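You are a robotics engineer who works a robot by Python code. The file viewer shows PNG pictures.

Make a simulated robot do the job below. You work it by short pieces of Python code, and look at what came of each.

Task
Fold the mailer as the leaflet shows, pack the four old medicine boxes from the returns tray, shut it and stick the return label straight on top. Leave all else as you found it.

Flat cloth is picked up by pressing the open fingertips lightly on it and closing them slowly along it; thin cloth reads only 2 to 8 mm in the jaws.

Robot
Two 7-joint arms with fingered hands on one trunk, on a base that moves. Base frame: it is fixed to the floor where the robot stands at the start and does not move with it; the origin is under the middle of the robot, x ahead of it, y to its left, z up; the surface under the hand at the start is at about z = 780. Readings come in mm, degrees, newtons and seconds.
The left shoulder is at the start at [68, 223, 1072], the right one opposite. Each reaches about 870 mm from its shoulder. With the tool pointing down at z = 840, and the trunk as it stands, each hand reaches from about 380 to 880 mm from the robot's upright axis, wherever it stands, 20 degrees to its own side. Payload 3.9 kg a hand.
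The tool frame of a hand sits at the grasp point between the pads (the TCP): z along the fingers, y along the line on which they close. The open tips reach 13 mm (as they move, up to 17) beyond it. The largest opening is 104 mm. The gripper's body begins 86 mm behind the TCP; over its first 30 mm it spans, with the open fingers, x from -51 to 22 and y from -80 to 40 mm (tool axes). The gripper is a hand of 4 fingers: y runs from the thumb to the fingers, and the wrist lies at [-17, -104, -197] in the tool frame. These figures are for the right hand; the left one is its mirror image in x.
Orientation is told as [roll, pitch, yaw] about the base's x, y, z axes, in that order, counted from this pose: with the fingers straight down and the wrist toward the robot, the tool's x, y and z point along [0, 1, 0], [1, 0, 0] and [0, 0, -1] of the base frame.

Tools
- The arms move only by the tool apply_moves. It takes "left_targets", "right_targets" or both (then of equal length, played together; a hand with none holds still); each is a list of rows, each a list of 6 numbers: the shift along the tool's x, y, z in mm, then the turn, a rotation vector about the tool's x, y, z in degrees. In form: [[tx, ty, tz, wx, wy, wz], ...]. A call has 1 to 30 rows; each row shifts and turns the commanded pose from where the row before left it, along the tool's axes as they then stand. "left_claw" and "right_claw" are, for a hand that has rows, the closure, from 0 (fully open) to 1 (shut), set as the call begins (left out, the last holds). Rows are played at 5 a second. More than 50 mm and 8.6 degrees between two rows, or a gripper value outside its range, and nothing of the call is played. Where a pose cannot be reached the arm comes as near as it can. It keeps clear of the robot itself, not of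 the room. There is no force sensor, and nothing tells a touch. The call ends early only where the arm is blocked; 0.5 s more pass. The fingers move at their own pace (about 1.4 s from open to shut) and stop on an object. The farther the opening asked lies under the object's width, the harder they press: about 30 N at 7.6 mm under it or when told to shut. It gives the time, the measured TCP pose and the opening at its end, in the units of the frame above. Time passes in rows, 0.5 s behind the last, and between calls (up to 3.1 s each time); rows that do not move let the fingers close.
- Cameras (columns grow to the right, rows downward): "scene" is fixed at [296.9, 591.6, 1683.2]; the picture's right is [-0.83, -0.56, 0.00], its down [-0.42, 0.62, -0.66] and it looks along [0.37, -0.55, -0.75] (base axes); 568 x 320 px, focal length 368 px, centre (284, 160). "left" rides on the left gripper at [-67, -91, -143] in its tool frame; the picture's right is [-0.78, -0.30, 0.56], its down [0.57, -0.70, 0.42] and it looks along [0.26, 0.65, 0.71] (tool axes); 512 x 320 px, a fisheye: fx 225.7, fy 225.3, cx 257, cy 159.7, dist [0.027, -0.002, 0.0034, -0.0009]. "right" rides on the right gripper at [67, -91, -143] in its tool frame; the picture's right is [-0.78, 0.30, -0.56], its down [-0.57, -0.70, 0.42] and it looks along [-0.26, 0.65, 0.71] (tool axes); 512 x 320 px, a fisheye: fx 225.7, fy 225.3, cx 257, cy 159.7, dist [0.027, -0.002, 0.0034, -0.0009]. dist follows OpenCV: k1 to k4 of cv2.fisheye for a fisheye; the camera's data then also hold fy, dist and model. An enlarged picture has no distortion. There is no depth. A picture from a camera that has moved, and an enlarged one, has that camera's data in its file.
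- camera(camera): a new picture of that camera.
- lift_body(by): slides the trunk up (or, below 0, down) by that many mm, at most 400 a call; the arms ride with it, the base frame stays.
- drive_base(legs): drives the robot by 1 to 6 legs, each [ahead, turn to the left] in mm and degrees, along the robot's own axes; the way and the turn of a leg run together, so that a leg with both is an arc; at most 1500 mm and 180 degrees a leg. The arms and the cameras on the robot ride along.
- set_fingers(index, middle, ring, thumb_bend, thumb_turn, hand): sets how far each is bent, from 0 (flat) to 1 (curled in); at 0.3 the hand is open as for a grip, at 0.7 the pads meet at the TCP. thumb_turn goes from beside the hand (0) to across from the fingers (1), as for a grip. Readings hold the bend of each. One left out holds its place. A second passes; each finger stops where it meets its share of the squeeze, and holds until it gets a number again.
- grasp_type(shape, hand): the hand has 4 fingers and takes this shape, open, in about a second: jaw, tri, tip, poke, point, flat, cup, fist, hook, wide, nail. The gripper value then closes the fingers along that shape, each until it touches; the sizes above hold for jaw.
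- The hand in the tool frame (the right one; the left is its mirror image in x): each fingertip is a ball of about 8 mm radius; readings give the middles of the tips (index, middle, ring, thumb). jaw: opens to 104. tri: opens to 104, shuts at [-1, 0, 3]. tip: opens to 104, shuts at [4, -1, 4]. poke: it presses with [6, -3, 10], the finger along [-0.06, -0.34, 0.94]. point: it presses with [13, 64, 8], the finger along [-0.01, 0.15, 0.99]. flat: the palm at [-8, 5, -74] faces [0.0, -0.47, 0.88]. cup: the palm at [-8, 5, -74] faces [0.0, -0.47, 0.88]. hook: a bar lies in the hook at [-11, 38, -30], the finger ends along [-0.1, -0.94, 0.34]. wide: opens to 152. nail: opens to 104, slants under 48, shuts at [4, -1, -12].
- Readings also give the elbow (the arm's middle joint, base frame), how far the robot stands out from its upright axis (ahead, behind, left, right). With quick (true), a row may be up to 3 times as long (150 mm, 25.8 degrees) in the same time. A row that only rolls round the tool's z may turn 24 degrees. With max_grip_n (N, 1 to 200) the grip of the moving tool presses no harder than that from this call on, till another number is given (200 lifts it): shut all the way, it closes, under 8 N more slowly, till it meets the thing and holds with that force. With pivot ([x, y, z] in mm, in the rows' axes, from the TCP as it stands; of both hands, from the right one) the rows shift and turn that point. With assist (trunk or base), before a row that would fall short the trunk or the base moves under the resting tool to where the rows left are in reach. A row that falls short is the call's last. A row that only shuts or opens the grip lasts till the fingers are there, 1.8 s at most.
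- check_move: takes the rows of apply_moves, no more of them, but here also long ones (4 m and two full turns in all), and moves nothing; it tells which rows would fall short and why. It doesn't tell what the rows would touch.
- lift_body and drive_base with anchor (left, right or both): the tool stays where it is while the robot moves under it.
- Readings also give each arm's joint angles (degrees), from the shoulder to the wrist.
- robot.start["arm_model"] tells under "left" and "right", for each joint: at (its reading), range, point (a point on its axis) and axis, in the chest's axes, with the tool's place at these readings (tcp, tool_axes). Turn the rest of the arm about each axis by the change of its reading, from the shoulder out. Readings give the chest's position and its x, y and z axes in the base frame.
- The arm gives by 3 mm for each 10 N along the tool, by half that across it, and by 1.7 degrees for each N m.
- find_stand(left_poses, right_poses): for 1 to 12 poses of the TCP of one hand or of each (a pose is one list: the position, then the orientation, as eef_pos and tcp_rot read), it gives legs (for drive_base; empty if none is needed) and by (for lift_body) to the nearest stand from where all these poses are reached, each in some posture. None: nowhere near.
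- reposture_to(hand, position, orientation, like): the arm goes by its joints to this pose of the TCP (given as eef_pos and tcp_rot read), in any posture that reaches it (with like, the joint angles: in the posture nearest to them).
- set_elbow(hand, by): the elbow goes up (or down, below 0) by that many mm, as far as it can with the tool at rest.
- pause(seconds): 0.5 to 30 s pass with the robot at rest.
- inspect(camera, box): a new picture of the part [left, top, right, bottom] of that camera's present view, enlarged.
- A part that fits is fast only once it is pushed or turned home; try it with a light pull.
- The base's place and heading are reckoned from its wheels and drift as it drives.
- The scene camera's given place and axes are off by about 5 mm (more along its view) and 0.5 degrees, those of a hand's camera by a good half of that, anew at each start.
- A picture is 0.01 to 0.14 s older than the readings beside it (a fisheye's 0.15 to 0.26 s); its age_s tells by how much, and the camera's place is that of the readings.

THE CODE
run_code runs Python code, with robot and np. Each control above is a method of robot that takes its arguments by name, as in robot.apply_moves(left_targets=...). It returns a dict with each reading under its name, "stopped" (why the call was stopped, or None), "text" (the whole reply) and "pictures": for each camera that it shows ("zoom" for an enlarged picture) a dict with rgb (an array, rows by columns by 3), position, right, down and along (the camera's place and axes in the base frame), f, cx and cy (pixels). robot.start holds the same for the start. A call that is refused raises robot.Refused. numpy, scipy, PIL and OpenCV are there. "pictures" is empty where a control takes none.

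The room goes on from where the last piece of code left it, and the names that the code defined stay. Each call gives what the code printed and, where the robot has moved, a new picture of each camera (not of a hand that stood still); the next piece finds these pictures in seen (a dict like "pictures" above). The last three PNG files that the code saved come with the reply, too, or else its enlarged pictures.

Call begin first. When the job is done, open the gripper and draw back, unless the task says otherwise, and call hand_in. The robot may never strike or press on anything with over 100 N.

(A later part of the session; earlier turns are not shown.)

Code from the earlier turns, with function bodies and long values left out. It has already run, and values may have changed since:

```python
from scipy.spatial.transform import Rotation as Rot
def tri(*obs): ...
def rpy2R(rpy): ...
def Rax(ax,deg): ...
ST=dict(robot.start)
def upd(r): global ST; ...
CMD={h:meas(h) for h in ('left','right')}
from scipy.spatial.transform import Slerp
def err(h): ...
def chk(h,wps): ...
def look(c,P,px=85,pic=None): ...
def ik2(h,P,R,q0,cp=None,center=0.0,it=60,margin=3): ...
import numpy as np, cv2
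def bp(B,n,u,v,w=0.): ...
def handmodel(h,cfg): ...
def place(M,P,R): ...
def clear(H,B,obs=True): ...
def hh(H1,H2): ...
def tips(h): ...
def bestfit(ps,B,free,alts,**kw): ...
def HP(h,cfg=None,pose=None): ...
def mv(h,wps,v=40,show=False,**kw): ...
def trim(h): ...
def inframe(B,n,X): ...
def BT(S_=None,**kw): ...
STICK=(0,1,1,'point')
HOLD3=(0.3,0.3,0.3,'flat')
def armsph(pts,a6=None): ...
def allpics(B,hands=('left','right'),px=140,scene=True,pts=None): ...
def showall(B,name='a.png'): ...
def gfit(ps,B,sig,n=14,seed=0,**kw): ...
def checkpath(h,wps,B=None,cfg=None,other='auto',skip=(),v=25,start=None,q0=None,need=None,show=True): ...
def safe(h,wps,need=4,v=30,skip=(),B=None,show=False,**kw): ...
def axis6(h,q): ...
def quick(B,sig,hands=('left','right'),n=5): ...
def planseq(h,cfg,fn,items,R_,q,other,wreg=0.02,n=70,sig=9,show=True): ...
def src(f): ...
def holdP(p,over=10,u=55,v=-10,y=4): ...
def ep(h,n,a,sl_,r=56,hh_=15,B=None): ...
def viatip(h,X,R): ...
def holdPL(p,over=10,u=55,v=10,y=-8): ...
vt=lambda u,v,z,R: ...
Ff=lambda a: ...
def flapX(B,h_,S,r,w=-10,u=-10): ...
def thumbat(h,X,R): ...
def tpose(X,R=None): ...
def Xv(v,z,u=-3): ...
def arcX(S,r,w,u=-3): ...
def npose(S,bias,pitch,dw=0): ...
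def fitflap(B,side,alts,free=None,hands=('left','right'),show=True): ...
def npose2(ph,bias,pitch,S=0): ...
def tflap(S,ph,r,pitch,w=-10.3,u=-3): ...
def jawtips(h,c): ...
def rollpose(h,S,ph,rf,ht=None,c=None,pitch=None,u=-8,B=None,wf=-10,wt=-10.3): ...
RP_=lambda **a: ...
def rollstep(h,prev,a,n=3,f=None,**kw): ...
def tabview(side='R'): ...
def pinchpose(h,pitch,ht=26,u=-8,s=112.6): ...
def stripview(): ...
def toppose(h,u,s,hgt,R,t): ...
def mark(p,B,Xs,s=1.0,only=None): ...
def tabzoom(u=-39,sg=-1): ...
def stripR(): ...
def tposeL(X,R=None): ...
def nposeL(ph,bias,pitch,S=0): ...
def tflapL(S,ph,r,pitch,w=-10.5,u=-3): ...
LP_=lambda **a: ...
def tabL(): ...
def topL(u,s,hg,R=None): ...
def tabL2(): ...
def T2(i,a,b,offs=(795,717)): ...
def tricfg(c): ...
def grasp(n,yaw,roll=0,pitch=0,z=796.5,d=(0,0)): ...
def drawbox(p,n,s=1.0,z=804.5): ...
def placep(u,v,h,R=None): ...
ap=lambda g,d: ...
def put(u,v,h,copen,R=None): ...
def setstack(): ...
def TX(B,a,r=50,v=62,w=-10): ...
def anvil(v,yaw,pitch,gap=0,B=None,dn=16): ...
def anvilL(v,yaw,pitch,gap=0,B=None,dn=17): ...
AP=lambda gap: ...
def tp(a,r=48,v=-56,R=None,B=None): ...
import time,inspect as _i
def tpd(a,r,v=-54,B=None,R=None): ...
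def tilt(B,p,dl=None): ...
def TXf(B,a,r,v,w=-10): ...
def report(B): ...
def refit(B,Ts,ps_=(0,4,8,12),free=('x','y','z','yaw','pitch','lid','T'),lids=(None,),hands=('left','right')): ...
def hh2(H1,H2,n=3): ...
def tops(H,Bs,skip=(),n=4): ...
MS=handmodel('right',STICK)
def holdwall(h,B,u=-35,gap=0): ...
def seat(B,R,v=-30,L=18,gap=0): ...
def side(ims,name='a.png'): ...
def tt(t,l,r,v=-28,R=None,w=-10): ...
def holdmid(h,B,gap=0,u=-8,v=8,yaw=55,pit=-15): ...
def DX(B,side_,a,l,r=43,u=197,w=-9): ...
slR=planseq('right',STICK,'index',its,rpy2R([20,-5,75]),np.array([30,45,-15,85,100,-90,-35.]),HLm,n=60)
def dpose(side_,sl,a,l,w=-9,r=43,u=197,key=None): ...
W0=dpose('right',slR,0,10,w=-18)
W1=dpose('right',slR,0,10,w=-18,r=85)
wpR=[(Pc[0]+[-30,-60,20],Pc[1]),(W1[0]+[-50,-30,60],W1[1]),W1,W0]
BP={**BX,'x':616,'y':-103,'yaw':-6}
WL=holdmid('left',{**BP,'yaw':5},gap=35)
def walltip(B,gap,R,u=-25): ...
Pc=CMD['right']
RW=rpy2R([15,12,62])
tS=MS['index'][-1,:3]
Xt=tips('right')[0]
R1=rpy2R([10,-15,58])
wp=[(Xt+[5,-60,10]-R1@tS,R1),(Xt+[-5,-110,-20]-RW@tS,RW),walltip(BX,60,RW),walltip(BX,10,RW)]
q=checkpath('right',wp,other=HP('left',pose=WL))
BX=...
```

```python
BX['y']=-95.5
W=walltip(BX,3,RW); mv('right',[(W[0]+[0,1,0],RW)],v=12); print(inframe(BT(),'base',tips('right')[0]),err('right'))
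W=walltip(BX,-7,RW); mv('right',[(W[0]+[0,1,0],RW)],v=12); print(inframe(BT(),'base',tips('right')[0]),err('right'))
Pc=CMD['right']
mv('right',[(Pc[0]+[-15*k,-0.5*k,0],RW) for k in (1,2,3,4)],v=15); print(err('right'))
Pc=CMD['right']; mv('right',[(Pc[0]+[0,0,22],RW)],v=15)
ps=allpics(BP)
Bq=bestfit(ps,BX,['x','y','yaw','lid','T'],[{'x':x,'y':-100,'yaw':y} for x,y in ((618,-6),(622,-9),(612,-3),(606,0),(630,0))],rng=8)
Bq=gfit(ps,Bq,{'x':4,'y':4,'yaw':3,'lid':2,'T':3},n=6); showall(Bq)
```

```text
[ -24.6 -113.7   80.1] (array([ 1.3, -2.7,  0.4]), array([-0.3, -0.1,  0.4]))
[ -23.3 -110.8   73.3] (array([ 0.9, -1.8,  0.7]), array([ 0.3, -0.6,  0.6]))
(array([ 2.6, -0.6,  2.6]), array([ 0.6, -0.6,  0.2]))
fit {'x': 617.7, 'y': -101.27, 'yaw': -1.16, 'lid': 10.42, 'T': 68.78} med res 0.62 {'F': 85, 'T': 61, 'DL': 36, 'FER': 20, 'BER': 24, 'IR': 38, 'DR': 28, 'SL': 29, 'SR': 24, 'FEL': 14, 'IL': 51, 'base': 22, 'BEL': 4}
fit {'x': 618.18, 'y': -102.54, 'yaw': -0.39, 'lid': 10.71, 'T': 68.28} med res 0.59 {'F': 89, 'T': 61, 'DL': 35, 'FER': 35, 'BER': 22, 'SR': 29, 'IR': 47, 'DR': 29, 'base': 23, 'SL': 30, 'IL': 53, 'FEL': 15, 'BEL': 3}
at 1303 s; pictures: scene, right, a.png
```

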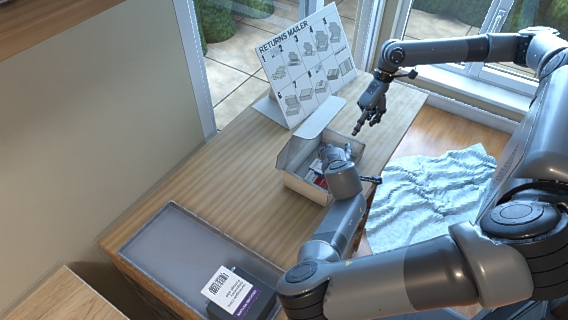

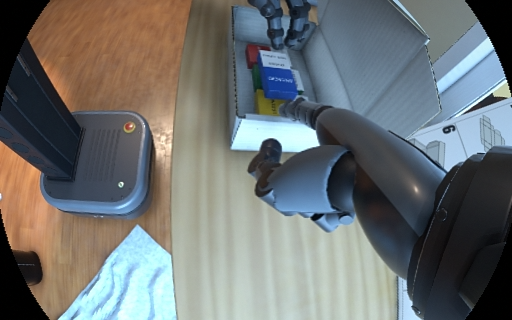

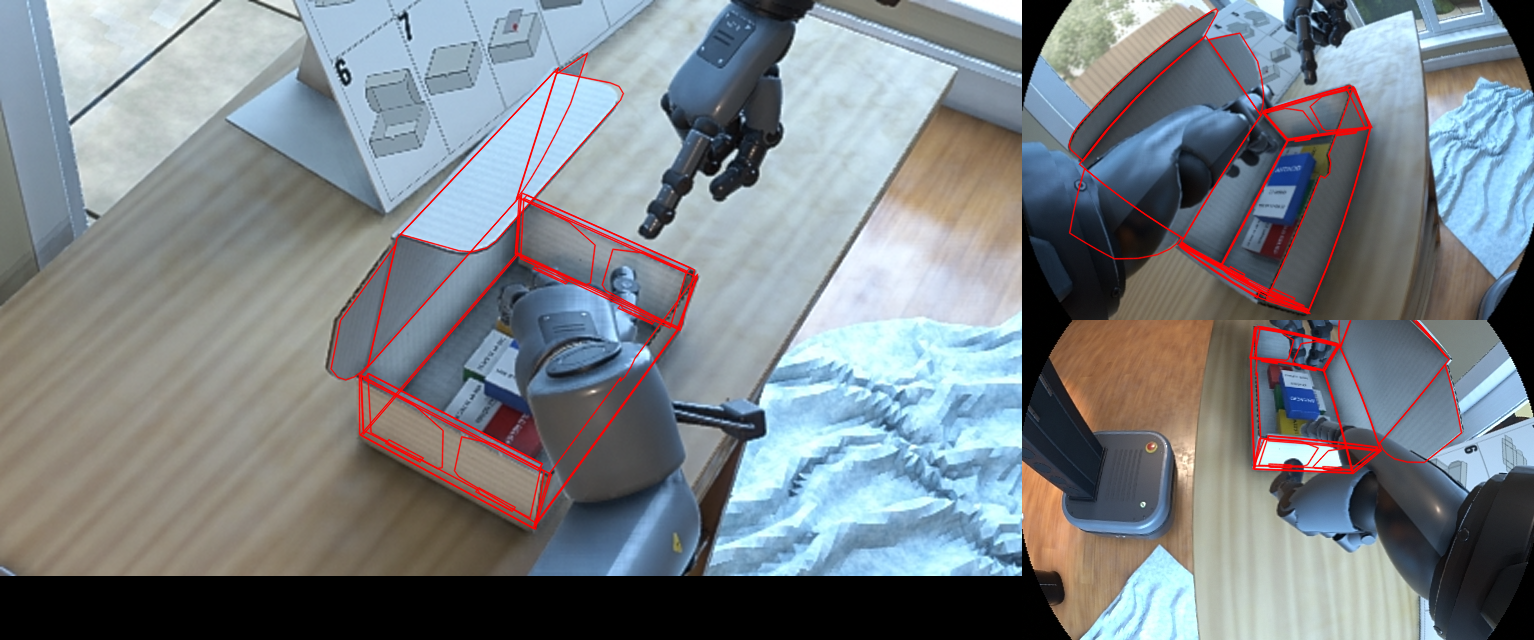

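```python
BX={**Bq,'x':618,'y':-101.8,'yaw':-1.0,'T':69}; setstack()
p=look('left',bp(BX,'base',0,0,41),px=130); p2=look('right',bp(BX,'base',0,0,41),px=110)
pts=[bp(BX,'base',u,v,41) for u,v in [(-25,42),(19,42),(19,-42),(-25,-42),(-8,8)]]
side([mark(p,None,pts,1.2),mark(p2,None,pts,1.2)])
PHm=holdmid('left',BX); HLm=HP('left',HOLD3,PHm)
its=[(a,)+DX(BX,'right',a,l) for a,l in ((0,10),(30,18),(60,16),(90,9),(115,4),(136,0))]
slR=planseq('right',STICK,'index',its,rpy2R([16,15,62]),np.array(ST['right_joint angles']),HLm,n=60)
Pc=CMD['right']; W0=dpose('right',slR,0,10,w=-18); W1=dpose('right',slR,0,10,w=-18,r=80)
wpR=[(Pc[0]+[0,-50,25],Pc[1]),(W1[0]+[-60,-10,10],W1[1]),W1,W0]
checkpath('right',wpR); print(chk('right',wpR)[:200])
```

```text
0 1 [(9.0, 'index_tip', 'DR'), 170.0, 0.0, 26.0] rpy [20. 19. 64.] [ 45.  55. -39.  67.  93. -89. -43.]
30 1 [(9.0, 'index_tip', 'DR'), 155.0, 0.0, 28.0] rpy [20. 19. 64.] [ 39.  59. -37.  77.  94. -87. -40.]
60 1 [(9.0, 'index_tip', 'DR'), 138.0, 0.0, 30.0] rpy [20. 19. 64.] [ 36.  62. -37.  83.  95. -85. -37.]
90 1 [(9.0, 'index_tip', 'DR'), 119.0, 0.0, 31.0] rpy [20. 19. 64.] [ 36.  62. -38.  87.  95. -84. -33.]
115 2 [(9.0, 'index_tip', 'DR'), 104.0, 0.0, 36.0] rpy [20. 13. 61.] [ 31.  61. -34.  89.  97. -79. -32.]
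136 2 [(9.0, 'index_tip', 'DR'), 97.0, 0.0, 41.0] rpy [18.  8. 58.] [ 27.  60. -30.  92.  95. -74. -31.]
right path: ik 0.0 margin 23 j2 72 hh 103 | index/DR 8@11 index/RR 25@0 index/SR 26@0 index/IR 28@0 index/FER 30@0 of 11
every row is in reach
right fingertips at the last pose, as now bent (base frame): [[700.0, -255.0, 904.0], [696.0, -350.0, 959.0], [712.0, -361.0, 959.0], [674.0, -307.0, 930.0]]
at 1303 s; pictures: scene, a.png
```

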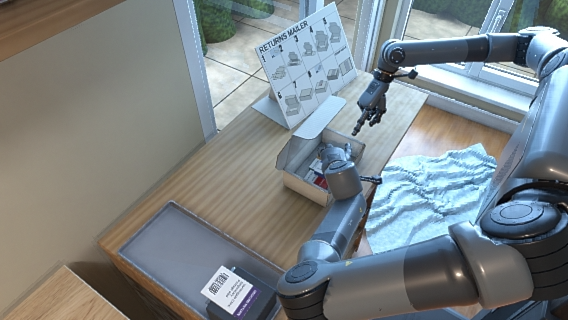

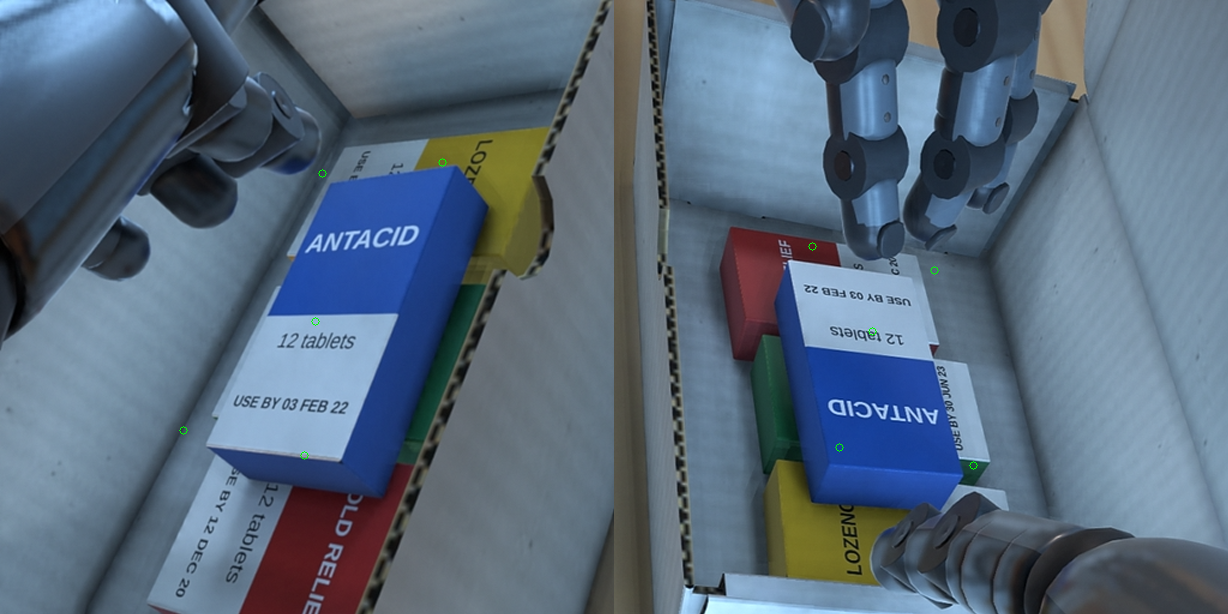

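```python
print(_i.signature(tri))
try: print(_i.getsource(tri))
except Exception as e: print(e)
for a,b in (((457,166),(812-614,466)),((345,461),(789-614,260)),((213,447),(915-614,273))):
    a=np.array(a)/1.2; b=np.array(b)/1.2
    try:
        r=tri([(p,*a),(p2,*b)]); print(r, inframe(BX,'base',r[0] if isinstance(r,tuple) else r))
    except Exception as e:
        print('err',e)
        r=tri([(p,a),(p2,b)]); print(r, inframe(BX,'base',r[0] if isinstance(r,tuple) else r))
```

```text
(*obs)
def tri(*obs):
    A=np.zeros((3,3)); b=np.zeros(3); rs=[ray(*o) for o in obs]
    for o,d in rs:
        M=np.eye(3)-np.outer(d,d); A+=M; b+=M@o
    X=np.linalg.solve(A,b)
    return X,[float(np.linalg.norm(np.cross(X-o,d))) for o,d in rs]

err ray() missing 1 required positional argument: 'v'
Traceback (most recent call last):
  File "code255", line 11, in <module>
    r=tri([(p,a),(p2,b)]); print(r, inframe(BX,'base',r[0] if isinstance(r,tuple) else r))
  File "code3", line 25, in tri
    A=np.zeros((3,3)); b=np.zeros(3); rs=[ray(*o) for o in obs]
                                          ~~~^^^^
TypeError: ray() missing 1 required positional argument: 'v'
at 1303 s; pictures: none, as the robot has not moved
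```

```python
for a,b in (((457,166),(812-614,466)),((345,461),(789-614,260)),((213,447),(915-614,273))):
    a=np.array(a)/1.2; b=np.array(b)/1.2
    r=tri((p,*a),(p2,*b)); print(r, inframe(BX,'base',r[0]))
```

```text
(array([ 587.6, -145.2,  820.6]), [2.8597213436204934, 2.8597213436205617]) [-29.6 -43.9  36.5]
(array([586.7, -61.6, 820.2]), [0.1976031857605427, 0.1976031857606304]) [-32.   39.7  36.1]
(array([631.3, -59.1, 820.8]), [1.2261445637535735, 1.226144563753566]) [12.6 42.9 36.7]
at 1303 s; pictures: none, as the robot has not moved
```

```python
HM=lambda h,gap,B=None: holdmid(h,B or BX,gap=gap-3,u=-11,v=3,yaw=42,pit=-12)
safe('left',[HM('left',25),HM('left',8)],v=25,skip=[(f,'top') for f in('index','middle','ring')]); trim('left')
print(ST['left_joint angles'],[inframe(BT(),'base',t).round(1) for t in tips('left')[:3]])
mv('left',[HM('left',-13)],v=12); print(err('left'),[inframe(BT(),'base',t).round(1) for t in tips('left')[:3]])
safe('right',wpR,v=35); trim('right')
BX=quick(BX,{'x':2,'y':2,'yaw':1,'lid':2,'T':2},n=3); showall(BX); print(inframe(BT(),'DR',tips('right')[0]),err('right'))
```

```text
left path: ik 0.0 margin 35 j2 40 hh 73 | middle/stack 26@2 index/stack 28@2 ring/stack 28@2 index/F 36@2 thumb/F 36@2 of 2
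[48.2, 40.2, -91.4, 105.1, -2.3, -35.8, 77.6] [array([-28.5, -13.2,  55.1]), array([-11.9,   3. ,  54.1]), array([ 4.3, 20.6, 55. ])]
(array([ 0.1, -1.1,  7.2]), array([-1.2, -1.2, -0.1])) [array([-28.2, -14. ,  43.9]), array([-8.3, -0.2, 42.8]), array([ 4.7, 19.8, 44.3])]
right path: ik 0.0 margin 23 j2 72 hh 85 | index/DR 8@16 index/RR 22@0 index/SR 23@0 index/IR 25@0 index/FER 26@0 of 17
fit {'x': 618.48, 'y': -102.43, 'yaw': -0.25, 'lid': 9.29, 'T': 75.87} med res 0.60 {'F': 81, 'T': 55, 'DL': 33, 'FER': 33, 'BER': 32, 'SR': 63, 'IR': 38, 'DR': 109, 'base': 46, 'FEL': 3, 'SL': 14, 'IL': 44, 'BEL': 29}
[ 198.7 -145.5  -16. ] (array([0.5, 1.7, 0.6]), array([-0.1,  0.3,  0.1]))
at 1311 s; pictures: scene, right, left, a.png
```

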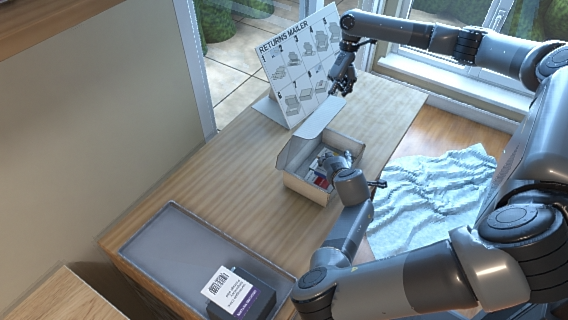

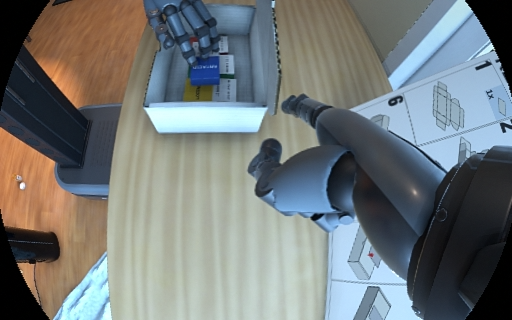

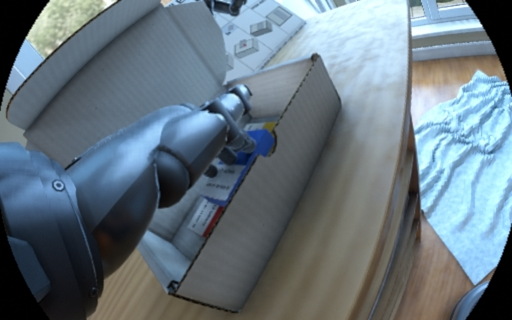

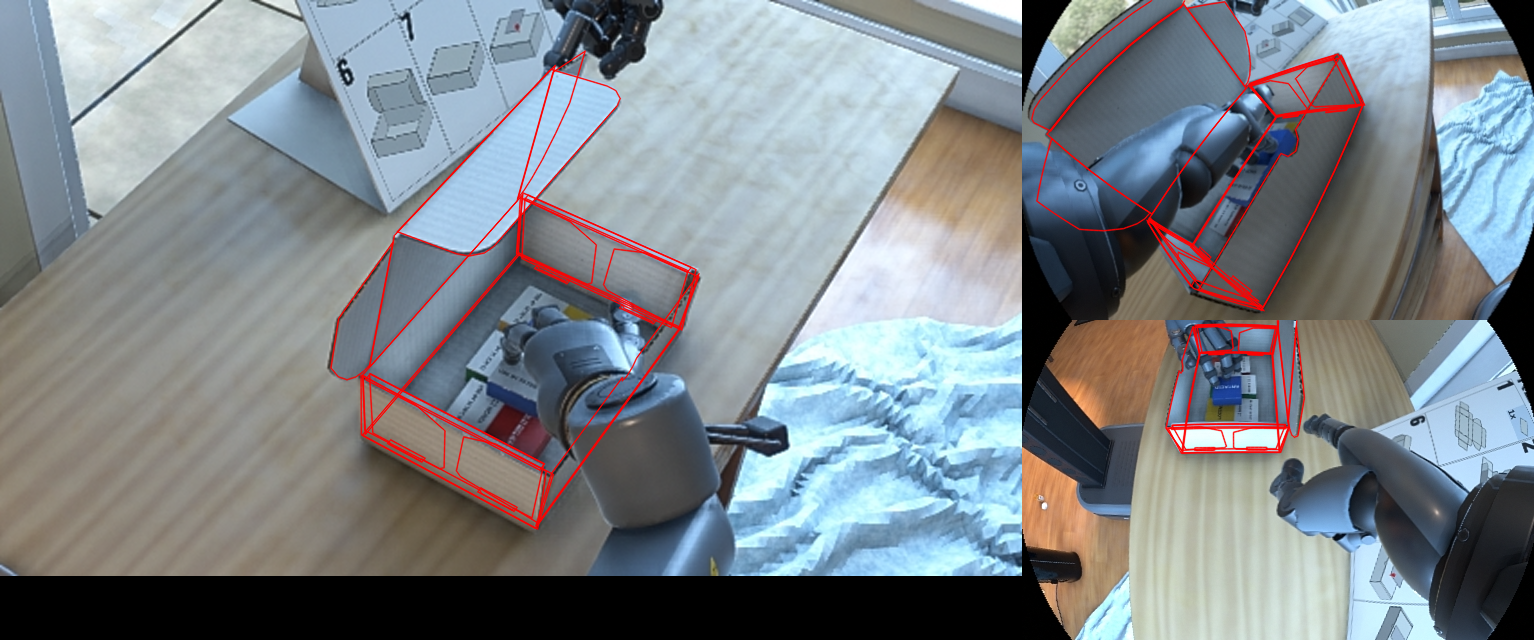

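```python
BX['T']=73
LA=lambda a: float(np.interp(a,[0,15,30,60,90,115,136],[10,15,17,15,9,4,0]))
mv('right',[dpose('right',slR,a,LA(a),w=-7) for a in (0,10,20,30,42,54,66)],v=20)
B0_={**BX,'DR':55,'lid':16}
ps=allpics(B0_)
Bq=bestfit(ps,B0_,['x','y','yaw','lid','DR'],[{'DR':t,'lid':l} for t in (35,48,60) for l in (12,18,24)],rng=8)
showall(Bq); print(inframe(BT(Bq),'DR',tips('right')[0]),err('right'),ST['right_fingertips'][0])
```

```text
fit {'x': 617.78, 'y': -101.29, 'yaw': -1.28, 'lid': 26.54, 'DR': 36.73} med res 0.69 {'F': 69, 'T': 24, 'FER': 36, 'BER': 28, 'SR': 50, 'IR': 25, 'DR': 76, 'SL': 14, 'IL': 39, 'base': 24, 'FEL': 1, 'BEL': 14}
[ 202.8 -130.7   -4.5] (array([ 2.5, -1.7,  1.9]), array([-0.1, -0.2, -1.4])) [17.0, 98.2, -27.2]
at 1313 s; pictures: scene, right, a.png
```

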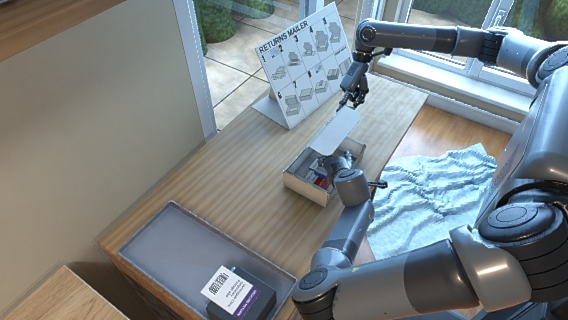

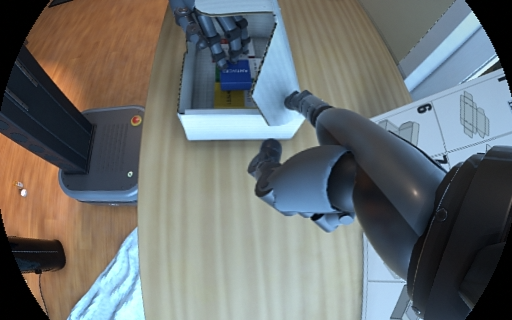

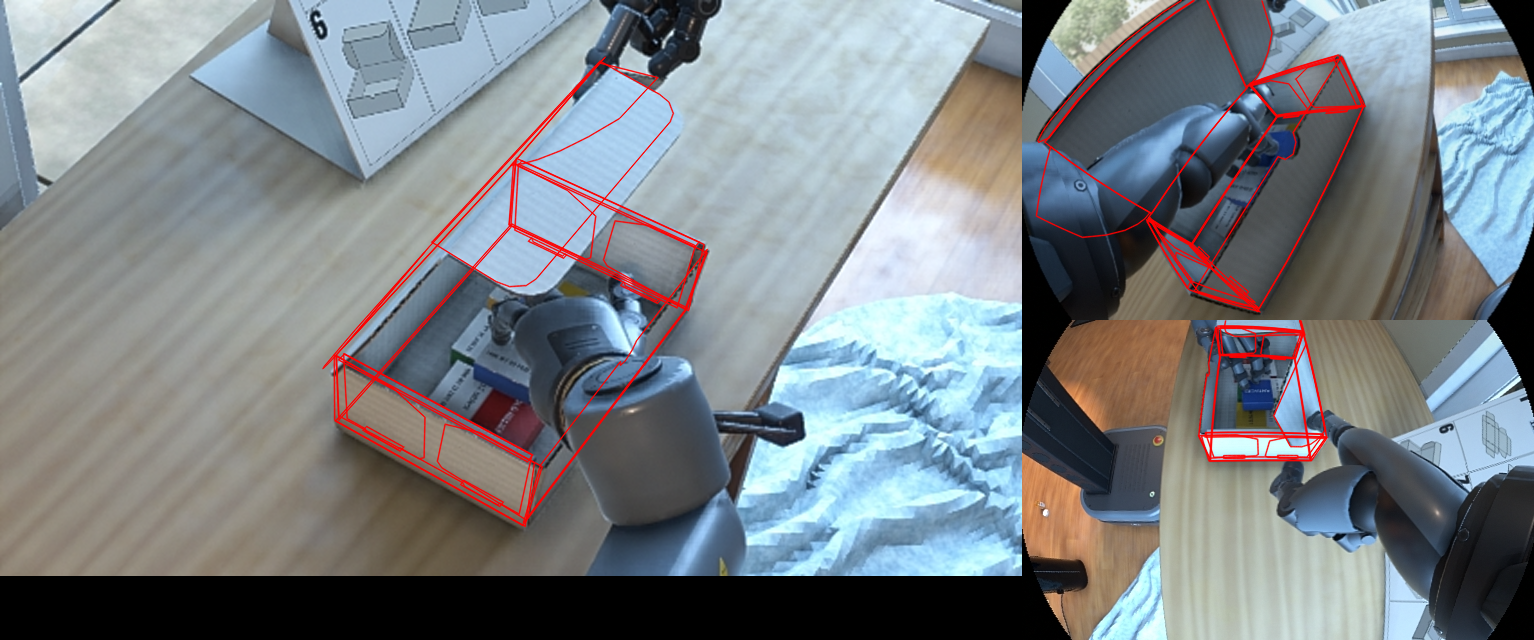

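```python
Pc=CMD['right']
mv('right',[(Pc[0]+d,Pc[1]) for d in ([12,-4,2],[24,-12,4],[36,-24,6],[40,-40,8],[38,-65,12])],v=20)
B0_={**Bq,'DR':18,'lid':15}
ps=allpics(B0_)
Bq=bestfit(ps,B0_,['x','y','yaw','lid','DR','T'],[{'DR':t,'lid':l} for t in (12,20,28) for l in (12,18)],rng=8)
showall(Bq); BX=dict(Bq); setstack()
def eseat(h,B,R,u=215,L=15,gap=0):
    """side of the index against the dust flap's free edge, its tip L beyond the edge (along the box's u)"""
    n,sg=('DR',-1) if h=='right' else ('DL',1); M=handmodel(h,STICK); Rz=Rax('z',B['yaw'])
    E=bp(B,n,u,sg*163.6,-2); P=E+Rz@[L,sg*60,0]-R@M['index'][-1,:3]
    for k in range(15):
        d=clear({'index':place(M,P,R)['index']},B,obs=False)[('index',n)]-gap
        P=P-Rz@[0,sg*d*0.9,0]
    return P,R
HLm=HP('left')
for rpy in ([0,-25,22],[15,-20,25],[0,-10,25],[25,-10,30]):
    R=rpy2R(rpy); qq=np.array(ST['right_joint angles']); print(rpy)
    for a,l in ((20,15),(45,18),(70,16),(95,10),(118,5),(136,0)):
        B=BT(DR=a,lid=l); P,_=eseat('right',B,R) if a<80 else (DX(BX,'right',a,l,r=45,u=215)[0]-R@tS,R)
        qq,e,_,mg=ik2('right',P,R,qq,center=0.1,it=80); H=place(MS,P,R); H['arm']=armsph(*axis6('right',qq))
        print('  ',a,P.round(),inframe(B,'DR',P+R@tS).round(),round(e,1),np.round(qq),'hh %.0f'%hh(H,HLm),tops(H,[B],n=3))
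```

```text
fit {'x': 615.28, 'y': -101.1, 'yaw': -1.04, 'lid': 17.26, 'DR': 11.26, 'T': 71.21} med res 0.56 {'F': 83, 'T': 48, 'DL': 27, 'FER': 20, 'BER': 27, 'SR': 47, 'IR': 35, 'DR': 90, 'base': 34, 'SL': 15, 'FEL': 1, 'IL': 27, 'BEL': 17}
[0, -25, 22]
   20 [ 604. -308.  854.] [ 212. -160.  -16.] 0.0 [-16.  59. -19. 112.  35. -11.  14.] hh 150 [(0.0, ('index', 'DR')), (41.8, ('thumb', 'DR')), (49.0, ('index', 'lid'))]
   45 [ 580. -294.  846.] [ 211. -154.  -13.] 0.0 [-20.  58. -20. 113.  19.  -9.  26.] hh 132 [(0.0, ('index', 'DR')), (42.3, ('index', 'lid')), (42.8, ('thumb', 'DR'))]
   70 [ 569. -275.  844.] [ 211. -151.  -10.] 0.0 [-21.  57. -21. 114.   7.  -9.  36.] hh 112 [(0.0, ('index', 'DR')), (34.5, ('thumb', 'SR')), (35.0, ('thumb', 'RR'))]
   95 [ 570. -254.  853.] [ 215. -150.   -9.] 0.0 [-20.  57. -23. 115.  -1. -11.  44.] hh 93 [(-1.0, ('index', 'DR')), (24.0, ('thumb', 'RR')), (24.2, ('thumb', 'SR'))]
   118 [ 578. -236.  857.] [ 215. -150.   -9.] 0.0 [-17.  57. -26. 116.  -5. -13.  49.] hh 76 [(-1.0, ('index', 'DR')), (21.5, ('thumb', 'RR')), (22.4, ('thumb', 'SR'))]
   136 [ 591. -224.  861.] [ 215. -150.   -9.] 0.0 [-13.  56. -29. 115.  -5. -16.  50.] hh 67 [(-1.0, ('index', 'DR')), (25.4, ('thumb', 'RR')), (26.3, ('thumb', 'IR'))]
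[15, -20, 25]
   20 [ 600. -300.  857.] [ 212. -154.  -14.] 0.0 [-11.  40.   3. 107.  79. -48. -31.] hh 149 [(0.0, ('index', 'DR')), (39.5, ('thumb', 'DR')), (42.6, ('index', 'lid'))]
   45 [ 576. -289.  849.] [ 211. -151.  -10.] 0.0 [-15.  35.   5. 111.  76. -50. -32.] hh 133 [(0.0, ('index', 'DR')), (38.9, ('index', 'lid')), (41.7, ('thumb', 'DR'))]
   70 [ 565. -273.  848.] [ 211. -151.  -10.] 0.0 [-17.  35.   3. 114.  74. -48. -30.] hh 116 [(0.0, ('index', 'DR')), (38.4, ('index', 'lid')), (43.0, ('thumb', 'SR'))]
   95 [ 566. -253.  856.] [ 215. -150.   -9.] 0.0 [-18.  39.  -1. 117.  71. -43. -24.] hh 99 [(-1.0, ('index', 'DR')), (33.5, ('thumb', 'RR')), (33.7, ('thumb', 'SR'))]
   118 [ 574. -235.  861.] [ 215. -150.   -9.] 0.0 [-16.  45.  -7. 118.  69. -37. -16.] hh 83 [(-1.0, ('index', 'DR')), (30.1, ('thumb', 'RR')), (30.8, ('thumb', 'SR'))]
   136 [ 587. -223.  865.] [ 215. -150.   -9.] 0.0 [-11.  54. -16. 118.  66. -28.  -7.] hh 74 [(-1.0, ('index', 'DR')), (28.0, ('index', 'lid')), (32.9, ('thumb', 'RR'))]
[0, -10, 25]
   20 [ 594. -315.  875.] [ 212. -158.  -15.] 0.0 [ -3.  82. -32. 117.  43. -18.  28.] hh 156 [(0.0, ('index', 'DR')), (41.9, ('thumb', 'DR')), (47.1, ('index', 'lid'))]
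   45 [ 570. -301.  867.] [ 211. -153.  -11.] 0.0 [ -5.  84. -36. 119.  25. -15.  45.] hh 136 [(0.0, ('index', 'DR')), (40.5, ('index', 'lid')), (42.3, ('thumb', 'DR'))]
   70 [ 559. -284.  866.] [ 211. -151.  -10.] 0.0 [ -6.  84. -38. 121.  16. -16.  53.] hh 116 [(0.0, ('index', 'DR')), (38.4, ('index', 'lid')), (45.2, ('thumb', 'DR'))]
   95 [ 560. -263.  874.] [ 215. -150.   -9.] 0.0 [ -3.  84. -40. 123.  14. -19.  55.] hh 102 [(-1.0, ('index', 'DR')), (36.7, ('index', 'lid')), (45.9, ('thumb', 'RR'))]
   118 [ 568. -245.  879.] [ 215. -150.   -9.] 0.0 [  1.  82. -42. 124.  16. -23.  53.] hh 88 [(-1.0, ('index', 'DR')), (34.5, ('index', 'lid')), (44.0, ('thumb', 'RR'))]
   136 [ 581. -233.  883.] [ 215. -150.   -9.] 0.0 [  4.  79. -43. 124.  19. -26.  50.] hh 79 [(-1.0, ('index', 'DR')), (28.0, ('index', 'lid')), (46.8, ('thumb', 'RR'))]
[25, -10, 30]
   20 [ 594. -297.  871.] [ 212. -145.  -11.] 0.0 [ -2.  43.   3. 100.  86. -65. -26.] hh 151 [(0.0, ('index', 'DR')), (33.8, ('index', 'lid')), (35.5, ('thumb', 'DR'))]
   45 [ 570. -294.  862.] [ 211. -151.  -10.] 0.0 [ -6.  42.   5. 104.  85. -65. -27.] hh 134 [(0.0, ('index', 'DR')), (38.9, ('index', 'lid')), (42.2, ('thumb', 'DR'))]
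   70 [ 559. -279.  861.] [ 211. -151.  -10.] 0.0 [ -9.  42.   3. 107.  84. -63. -25.] hh 116 [(0.0, ('index', 'DR')), (38.4, ('index', 'lid')), (46.5, ('thumb', 'DR'))]
   95 [ 560. -259.  870.] [ 215. -150.   -9.] 0.0 [ -9.  44.   1. 111.  83. -61. -21.] hh 104 [(-1.0, ('index', 'DR')), (36.7, ('index', 'lid')), (50.8, ('thumb', 'RR'))]
   118 [ 568. -241.  874.] [ 215. -150.   -9.] 0.0 [ -7.  45.  -3. 112.  82. -58. -18.] hh 95 [(-1.0, ('index', 'DR')), (34.5, ('index', 'lid')), (47.0, ('thumb', 'RR'))]
   136 [ 581. -229.  878.] [ 215. -150.   -9.] 0.0 [ -4.  46.  -6. 111.  81. -56. -15.] hh 87 [(-1.0, ('index', 'DR')), (28.0, ('index', 'lid')), (46.5, ('middle', 'RR'))]
at 1314 s; pictures: scene, right, a.png
```

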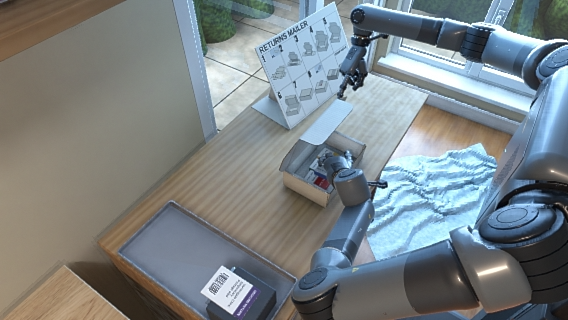

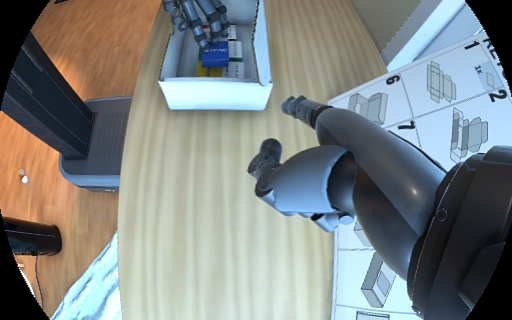

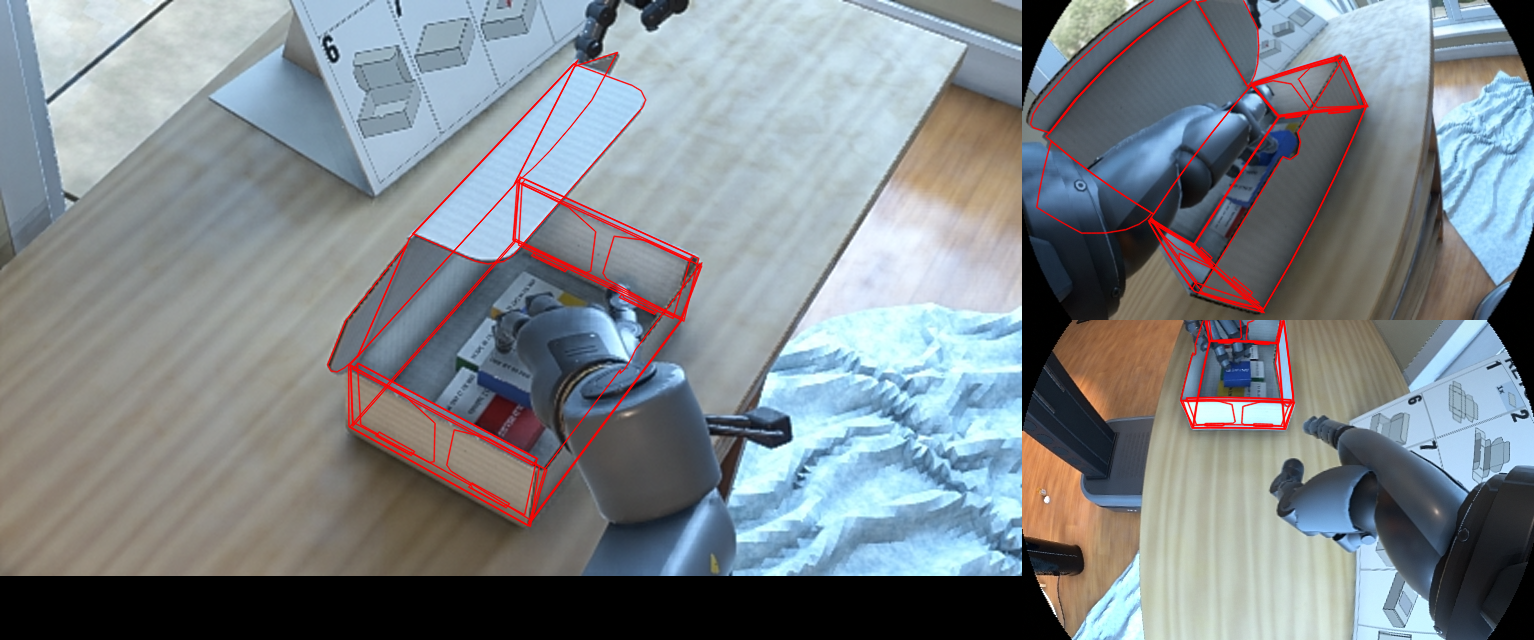

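```python
dS=MS['index'][-1,:3]-MS['index'][-5,:3]; dS/=np.linalg.norm(dS)
for rpy in ([15,-20,25],[15,-20,5],[15,-25,0],[20,-20,-3],[10,-20,5],[25,-15,-8]):
    R=rpy2R(rpy); d=R@dS; qq=np.array([-11,40,3,107,79,-48,-31.]); out=[]
    for a,l in ((13,18),(70,16),(136,0)):
        B=BT(DR=a,lid=l); P,_=eseat('right',B,R) if a<80 else (DX(BX,'right',a,l,r=45,u=215)[0]-R@tS,R)
        qq,e,_,mg=ik2('right',P,R,qq,center=0.1,it=80); H=place(MS,P,R); H['arm']=armsph(*axis6('right',qq)); out.append((np.round(qq).tolist(),round(hh(H,HLm))))
    print(rpy,'psi %.0f dip %.0f'%(np.degrees(np.arctan2(d[1],d[0])),np.degrees(np.arcsin(-d[2]))),out)
```

```text
[15, -20, 25] psi 43 dip 32 [([-9.0, 35.0, 6.0, 106.0, 76.0, -52.0, -32.0], 151), ([-17.0, 35.0, 3.0, 114.0, 74.0, -48.0, -30.0], 116), ([-13.0, 45.0, -10.0, 118.0, 65.0, -36.0, -13.0], 74)]
[15, -20, 5] psi 23 dip 32 [([-19.0, 39.0, -8.0, 117.0, 38.0, -30.0, 13.0], 130), ([-25.0, 44.0, -16.0, 121.0, 19.0, -23.0, 31.0], 92), ([-17.0, 45.0, -24.0, 121.0, 5.0, -28.0, 47.0], 47)]
[15, -25, 0] psi 17 dip 27 [([-21.0, 32.0, -9.0, 116.0, 25.0, -25.0, 17.0], 124), ([-27.0, 34.0, -16.0, 118.0, 4.0, -19.0, 36.0], 84), ([-20.0, 34.0, -23.0, 118.0, -10.0, -25.0, 51.0], 38)]
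[20, -20, -3] psi 19 dip 30 [([-20.0, 35.0, -9.0, 118.0, 28.0, -29.0, 24.0], 120), ([-26.0, 38.0, -17.0, 121.0, 9.0, -23.0, 42.0], 81), ([-19.0, 38.0, -24.0, 121.0, -3.0, -30.0, 54.0], 37)]
[10, -20, 5] psi 18 dip 33 [([-20.0, 37.0, -9.0, 118.0, 27.0, -32.0, 17.0], 131), ([-25.0, 42.0, -17.0, 122.0, 9.0, -26.0, 36.0], 92), ([-17.0, 44.0, -26.0, 122.0, -3.0, -32.0, 51.0], 47)]
[25, -15, -8] psi 20 dip 33 [([-20.0, 35.0, -10.0, 120.0, 26.0, -34.0, 33.0], 113), ([-26.0, 39.0, -17.0, 123.0, 10.0, -29.0, 49.0], 75), ([-18.0, 37.0, -24.0, 123.0, 0.0, -35.0, 58.0], 35)]
at 1314 s; pictures: none, as the robot has not moved
```

```python
def slr(d): 
    ks=sorted(d); return Slerp(ks,Rot.from_matrix([rpy2R(d[k]) for k in ks]))
slE=slr({0:[10,-34,5],45:[12,-32,10],90:[15,-24,24],150:[18,-16,30]})
def fpose(h,sl,a,l,r=45,u=215,w=-8,L=16,gap=0):
    R=sl(a).as_matrix(); n='DR' if h=='right' else 'DL'; B=BT(lid=l,**{n:a})
    if a<65: return eseat(h,B,R,u=u,L=L,gap=gap)
    return DX(BX,h,a,l,r=r,u=u,w=w)[0]-R@handmodel(h,STICK)['index'][-1,:3],R
qq=np.array([-11,40,3,107,79,-48,-31.])
for a,l in ((13,17),(30,19),(45,19),(60,18),(70,17),(95,12),(118,7),(140,2)):
    P,R=fpose('right',slE,a,l); B=BT(DR=a,lid=l); d=R@dS
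    qq,e,_,mg=ik2('right',P,R,qq,center=0.1,it=80); H=place(MS,P,R); H['arm']=armsph(*axis6('right',qq))
    print(a,'psi %.0f dip %.0f'%(np.degrees(np.arctan2(d[1],d[0])),np.degrees(np.arcsin(-d[2]))),P.round(),inframe(B,'DR',P+R@tS).round(),round(e,1),np.round(qq),'hh %.0f'%hh(H,HLm),tops(H,[B],n=3))
W0=fpose('right',slE,13,17,gap=12); W1=fpose('right',slE,13,17,gap=50); Xt=tips('right')[0]; R1=rpy2R([15,-20,45])
wpR=[(Xt+[-10,-15,10]-R1@tS,R1),W1,W0]
print(np.round(checkpath('right',wpR))); print(chk('right',wpR)[:200])
```

```text
13 psi 19 dip 20 [ 611. -287.  842.] [ 211. -163.  -18.] 0.0 [-20.  33.  -9. 111.  40. -14.  -3.] hh 133 [(0.0, ('index', 'DR')), (39.2, ('thumb', 'DR')), (47.5, ('thumb', 'SR'))]
30 psi 21 dip 21 [ 593. -281.  836.] [ 210. -157.  -16.] 0.0 [-22.  41. -14. 111.  31.  -7.  11.] hh 125 [(0.0, ('index', 'DR')), (39.8, ('thumb', 'DR')), (41.7, ('thumb', 'SR'))]
45 psi 24 dip 21 [ 581. -273.  833.] [ 210. -153.  -13.] 0.0 [-22.  45. -17. 110.  22.  -3.  23.] hh 116 [(0.0, ('index', 'DR')), (33.6, ('thumb', 'SR')), (34.4, ('thumb', 'RR'))]
60 psi 29 dip 24 [ 572. -265.  835.] [ 210. -150.  -10.] 0.0 [-20.  55. -23. 110.  20.  -0.  32.] hh 110 [(0.0, ('index', 'DR')), (28.5, ('thumb', 'SR')), (29.2, ('thumb', 'RR'))]
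70 psi 33 dip 25 [ 567. -260.  841.] [ 215. -150.   -8.] 0.0 [-18.  61. -26. 111.  19.   2.  38.] hh 105 [(-2.0, ('index', 'DR')), (27.5, ('thumb', 'SR')), (27.9, ('thumb', 'RR'))]
95 psi 42 dip 29 [ 567. -250.  850.] [ 215. -150.   -8.] 0.0 [ -7.  75. -39. 112.  27.   6.  42.] hh 96 [(-2.0, ('index', 'DR')), (26.8, ('thumb', 'RR')), (26.9, ('thumb', 'SR'))]
118 psi 46 dip 31 [ 574. -236.  859.] [ 215. -150.   -8.] 0.0 [  4.  80. -49. 113.  30.   5.  45.] hh 84 [(-2.0, ('index', 'DR')), (28.5, ('thumb', 'RR')), (29.2, ('thumb', 'SR'))]
140 psi 50 dip 34 [ 588. -224.  867.] [ 215. -150.   -8.] 0.0 [ 22.  84. -66. 111.  28.   7.  54.] hh 77 [(-2.0, ('index', 'DR')), (25.3, ('index', 'lid')), (35.5, ('thumb', 'RR'))]
right path: ik 0.0 margin 28 j2 57 hh 145 | index/DR 11@13 thumb/DR 45@13 middle/DR 59@13 thumb/SR 60@13 thumb/RR 61@13 of 13
[-19.  20.   3. 112.  56. -28. -28.]
every row is in reach
right fingertips at the last pose, as now bent (base frame): [[674.0, -279.0, 917.0], [578.0, -323.0, 883.0], [576.0, -344.0, 883.0], [618.0, -284.0, 883.0]]
at 1314 s; pictures: scene
```

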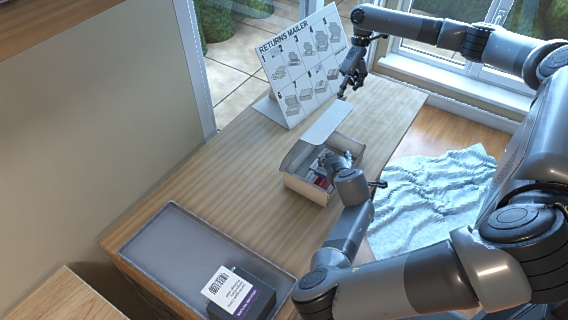

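```python
Pc=CMD['left']; mv('left',[(Pc[0]+[0,0,-3],Pc[1])],v=10)
safe('right',wpR,v=35); trim('right'); print(ST['right_joint angles'],err('right'),err('left'))
BX=quick(BX,{'x':2,'y':2,'yaw':1,'lid':2,'DR':3},n=4); showall(BX); print(inframe(BT(),'DR',tips('right')[0]))
```

```text
right path: ik 0.0 margin 28 j2 57 hh 146 | index/DR 11@14 thumb/DR 45@14 middle/DR 59@14 thumb/SR 60@14 thumb/RR 61@14 of 14
[-2.9, 75.3, -34.6, 112.9, 129.0, 18.9, -53.4] (array([ 2.2, -0.8, -0.9]), array([ 0.1, -0.3, -0.3])) (array([ 0.5, -1.9,  9.2]), array([-1.5, -1.6, -0.1]))
fit {'x': 612.98, 'y': -101.47, 'yaw': 0.09, 'lid': 16.72, 'DR': 15.19} med res 0.72 {'F': 64, 'T': 93, 'DL': 51, 'FER': 24, 'BER': 31, 'SR': 54, 'IR': 46, 'DR': 88, 'base': 39, 'FEL': 4, 'SL': 10, 'IL': 21, 'BEL': 7}
[ 210.2 -176.1  -24.9]
at 1321 s; pictures: scene, right, a.png
```

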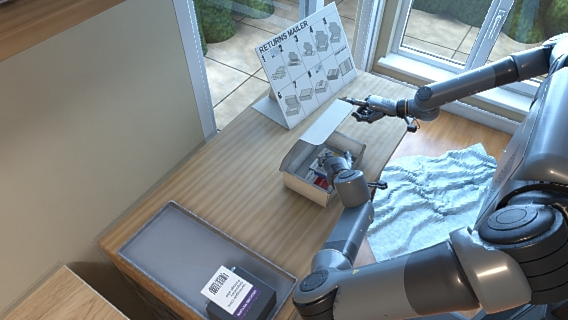

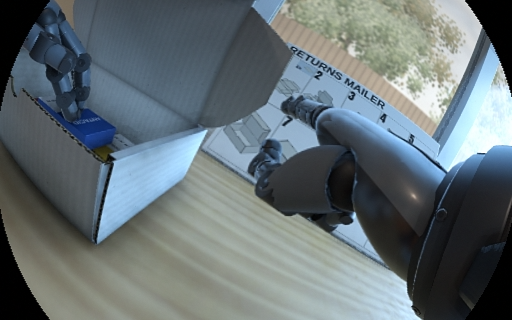

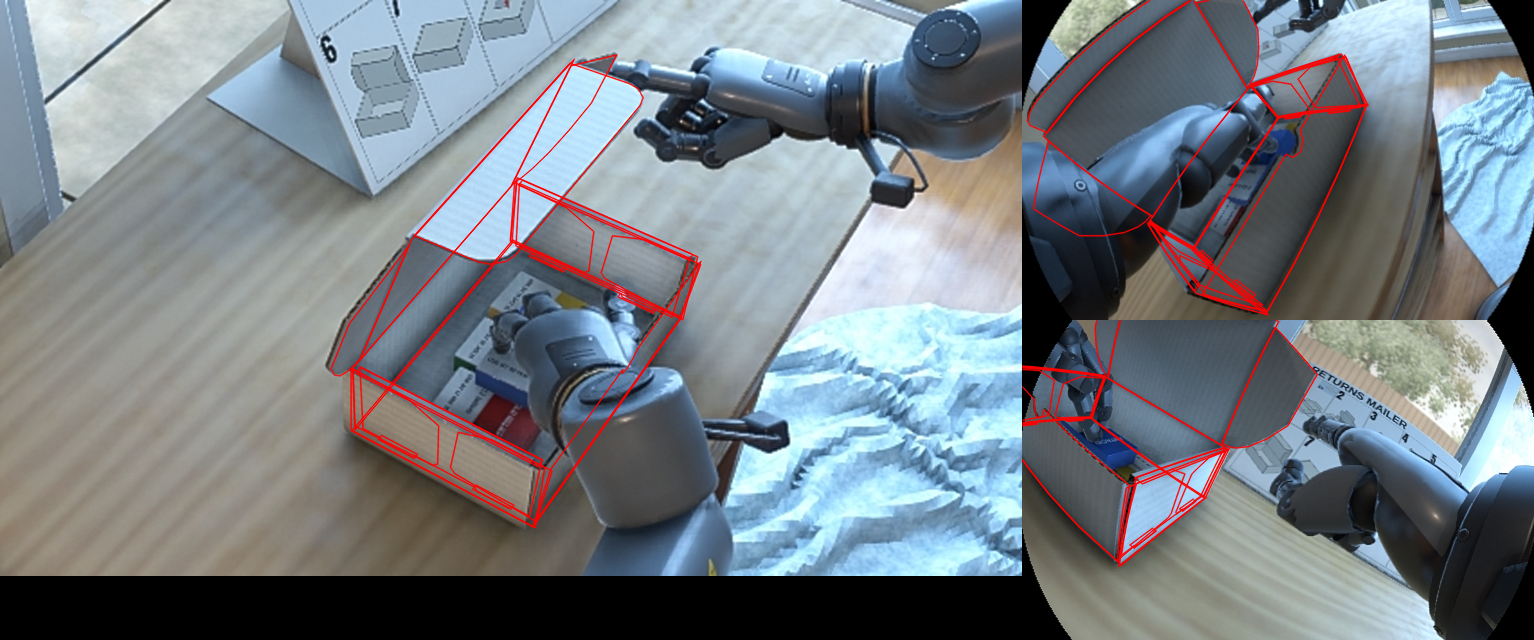

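```python
BX={**BX,'x':614,'yaw':-0.5,'lid':17}
wp=[fpose('right',slE,a,l,gap=g) for a,l,g in ((15,17,2),(20,17.5,-2),(28,18,-3),(38,18,-3),(50,18,-3),(62,17,-3))]
mv('right',wp,v=15)
B0_={**BX,'DR':55,'lid':18}
ps=allpics(B0_)
Bq=bestfit(ps,B0_,['x','y','yaw','lid','DR'],[{'DR':t,'lid':l} for t in (35,48,60) for l in (14,20,26)],rng=8)
showall(Bq); print(inframe(BT(Bq),'DR',tips('right')[0]),err('right'),ST['right_fingertips'][0],ST['right_joint angles'])
```

```text
fit {'x': 613.98, 'y': -99.46, 'yaw': -0.47, 'lid': 15.59, 'DR': 52.38} med res 0.68 {'F': 89, 'T': 63, 'DL': 71, 'FER': 21, 'BER': 37, 'IR': 36, 'DR': 55, 'base': 49, 'SL': 24, 'SR': 27, 'FEL': 15, 'IL': 17, 'BEL': 7}
[ 207.9 -153.2   -4.3] (array([ 1.7, -2.5,  0. ]), array([ 0.6, -0.5, -0.4])) [15.9, 94.1, -22.0] [-6.3, 76.9, -33.3, 116.7, 123.2, 10.1, -48.8]
at 1323 s; pictures: scene, right, a.png
```

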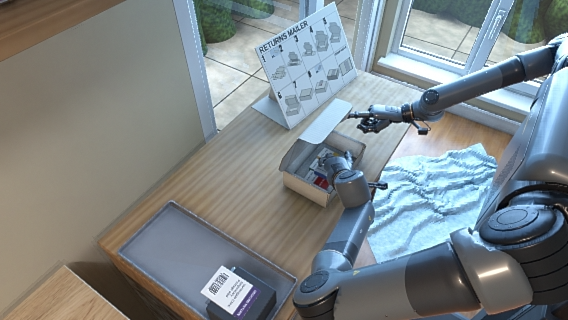

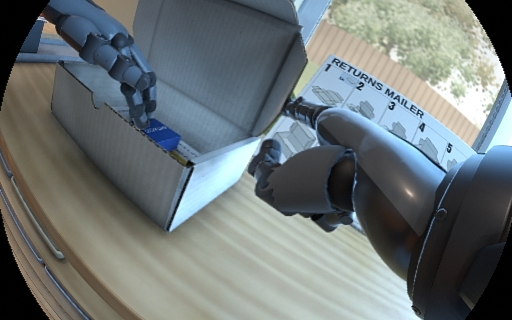

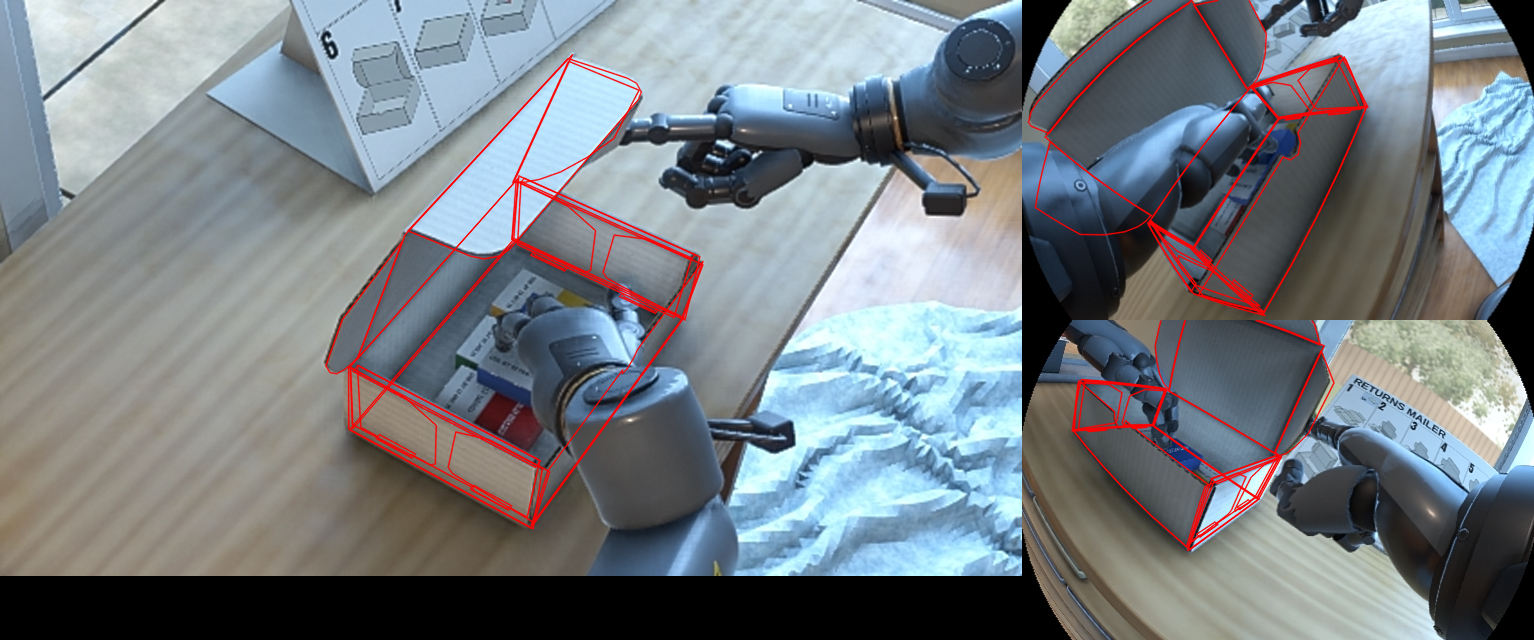

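```python
BX={**BX,'x':Bq['x'],'y':-100.5,'yaw':Bq['yaw']}
wp=[fpose('right',slE,a,l,r=47,u=210,w=-4) for a,l in ((68,15),(80,14),(92,12),(104,10),(116,8),(128,6))]
print(chk('right',wp)[:40]); mv('right',wp,v=15)
B0_={**BX,'DR':120,'lid':7}
ps=allpics(B0_)
Bq=bestfit(ps,B0_,['x','y','yaw','lid','DR'],[{'DR':t,'lid':l} for t in (105,118,130) for l in (3,8,13)],rng=8)
showall(Bq); print(inframe(BT(Bq),'DR',tips('right')[0]),err('right'),ST['right_fingertips'][0],ST['right_joint angles'])
```

```text
every row is in reach
right fingertips a
fit {'x': 614.61, 'y': -101.06, 'yaw': -0.54, 'lid': 4.35, 'DR': 130.43} med res 0.52 {'F': 92, 'T': 54, 'DL': 44, 'FER': 23, 'BER': 30, 'SR': 23, 'IR': 38, 'DR': 49, 'base': 33, 'FEL': 5, 'SL': 21, 'IL': 19, 'BEL': 3}
[ 208.1 -149.8   -9.8] (array([ 0.8, -3.7, -2.2]), array([ 0.4, -0. , -0.3])) [17.0, 95.5, -25.0] [24.1, 85.4, -58.8, 115.7, 127.1, -2.6, -39.3]
at 1325 s; pictures: scene, right, a.png
```

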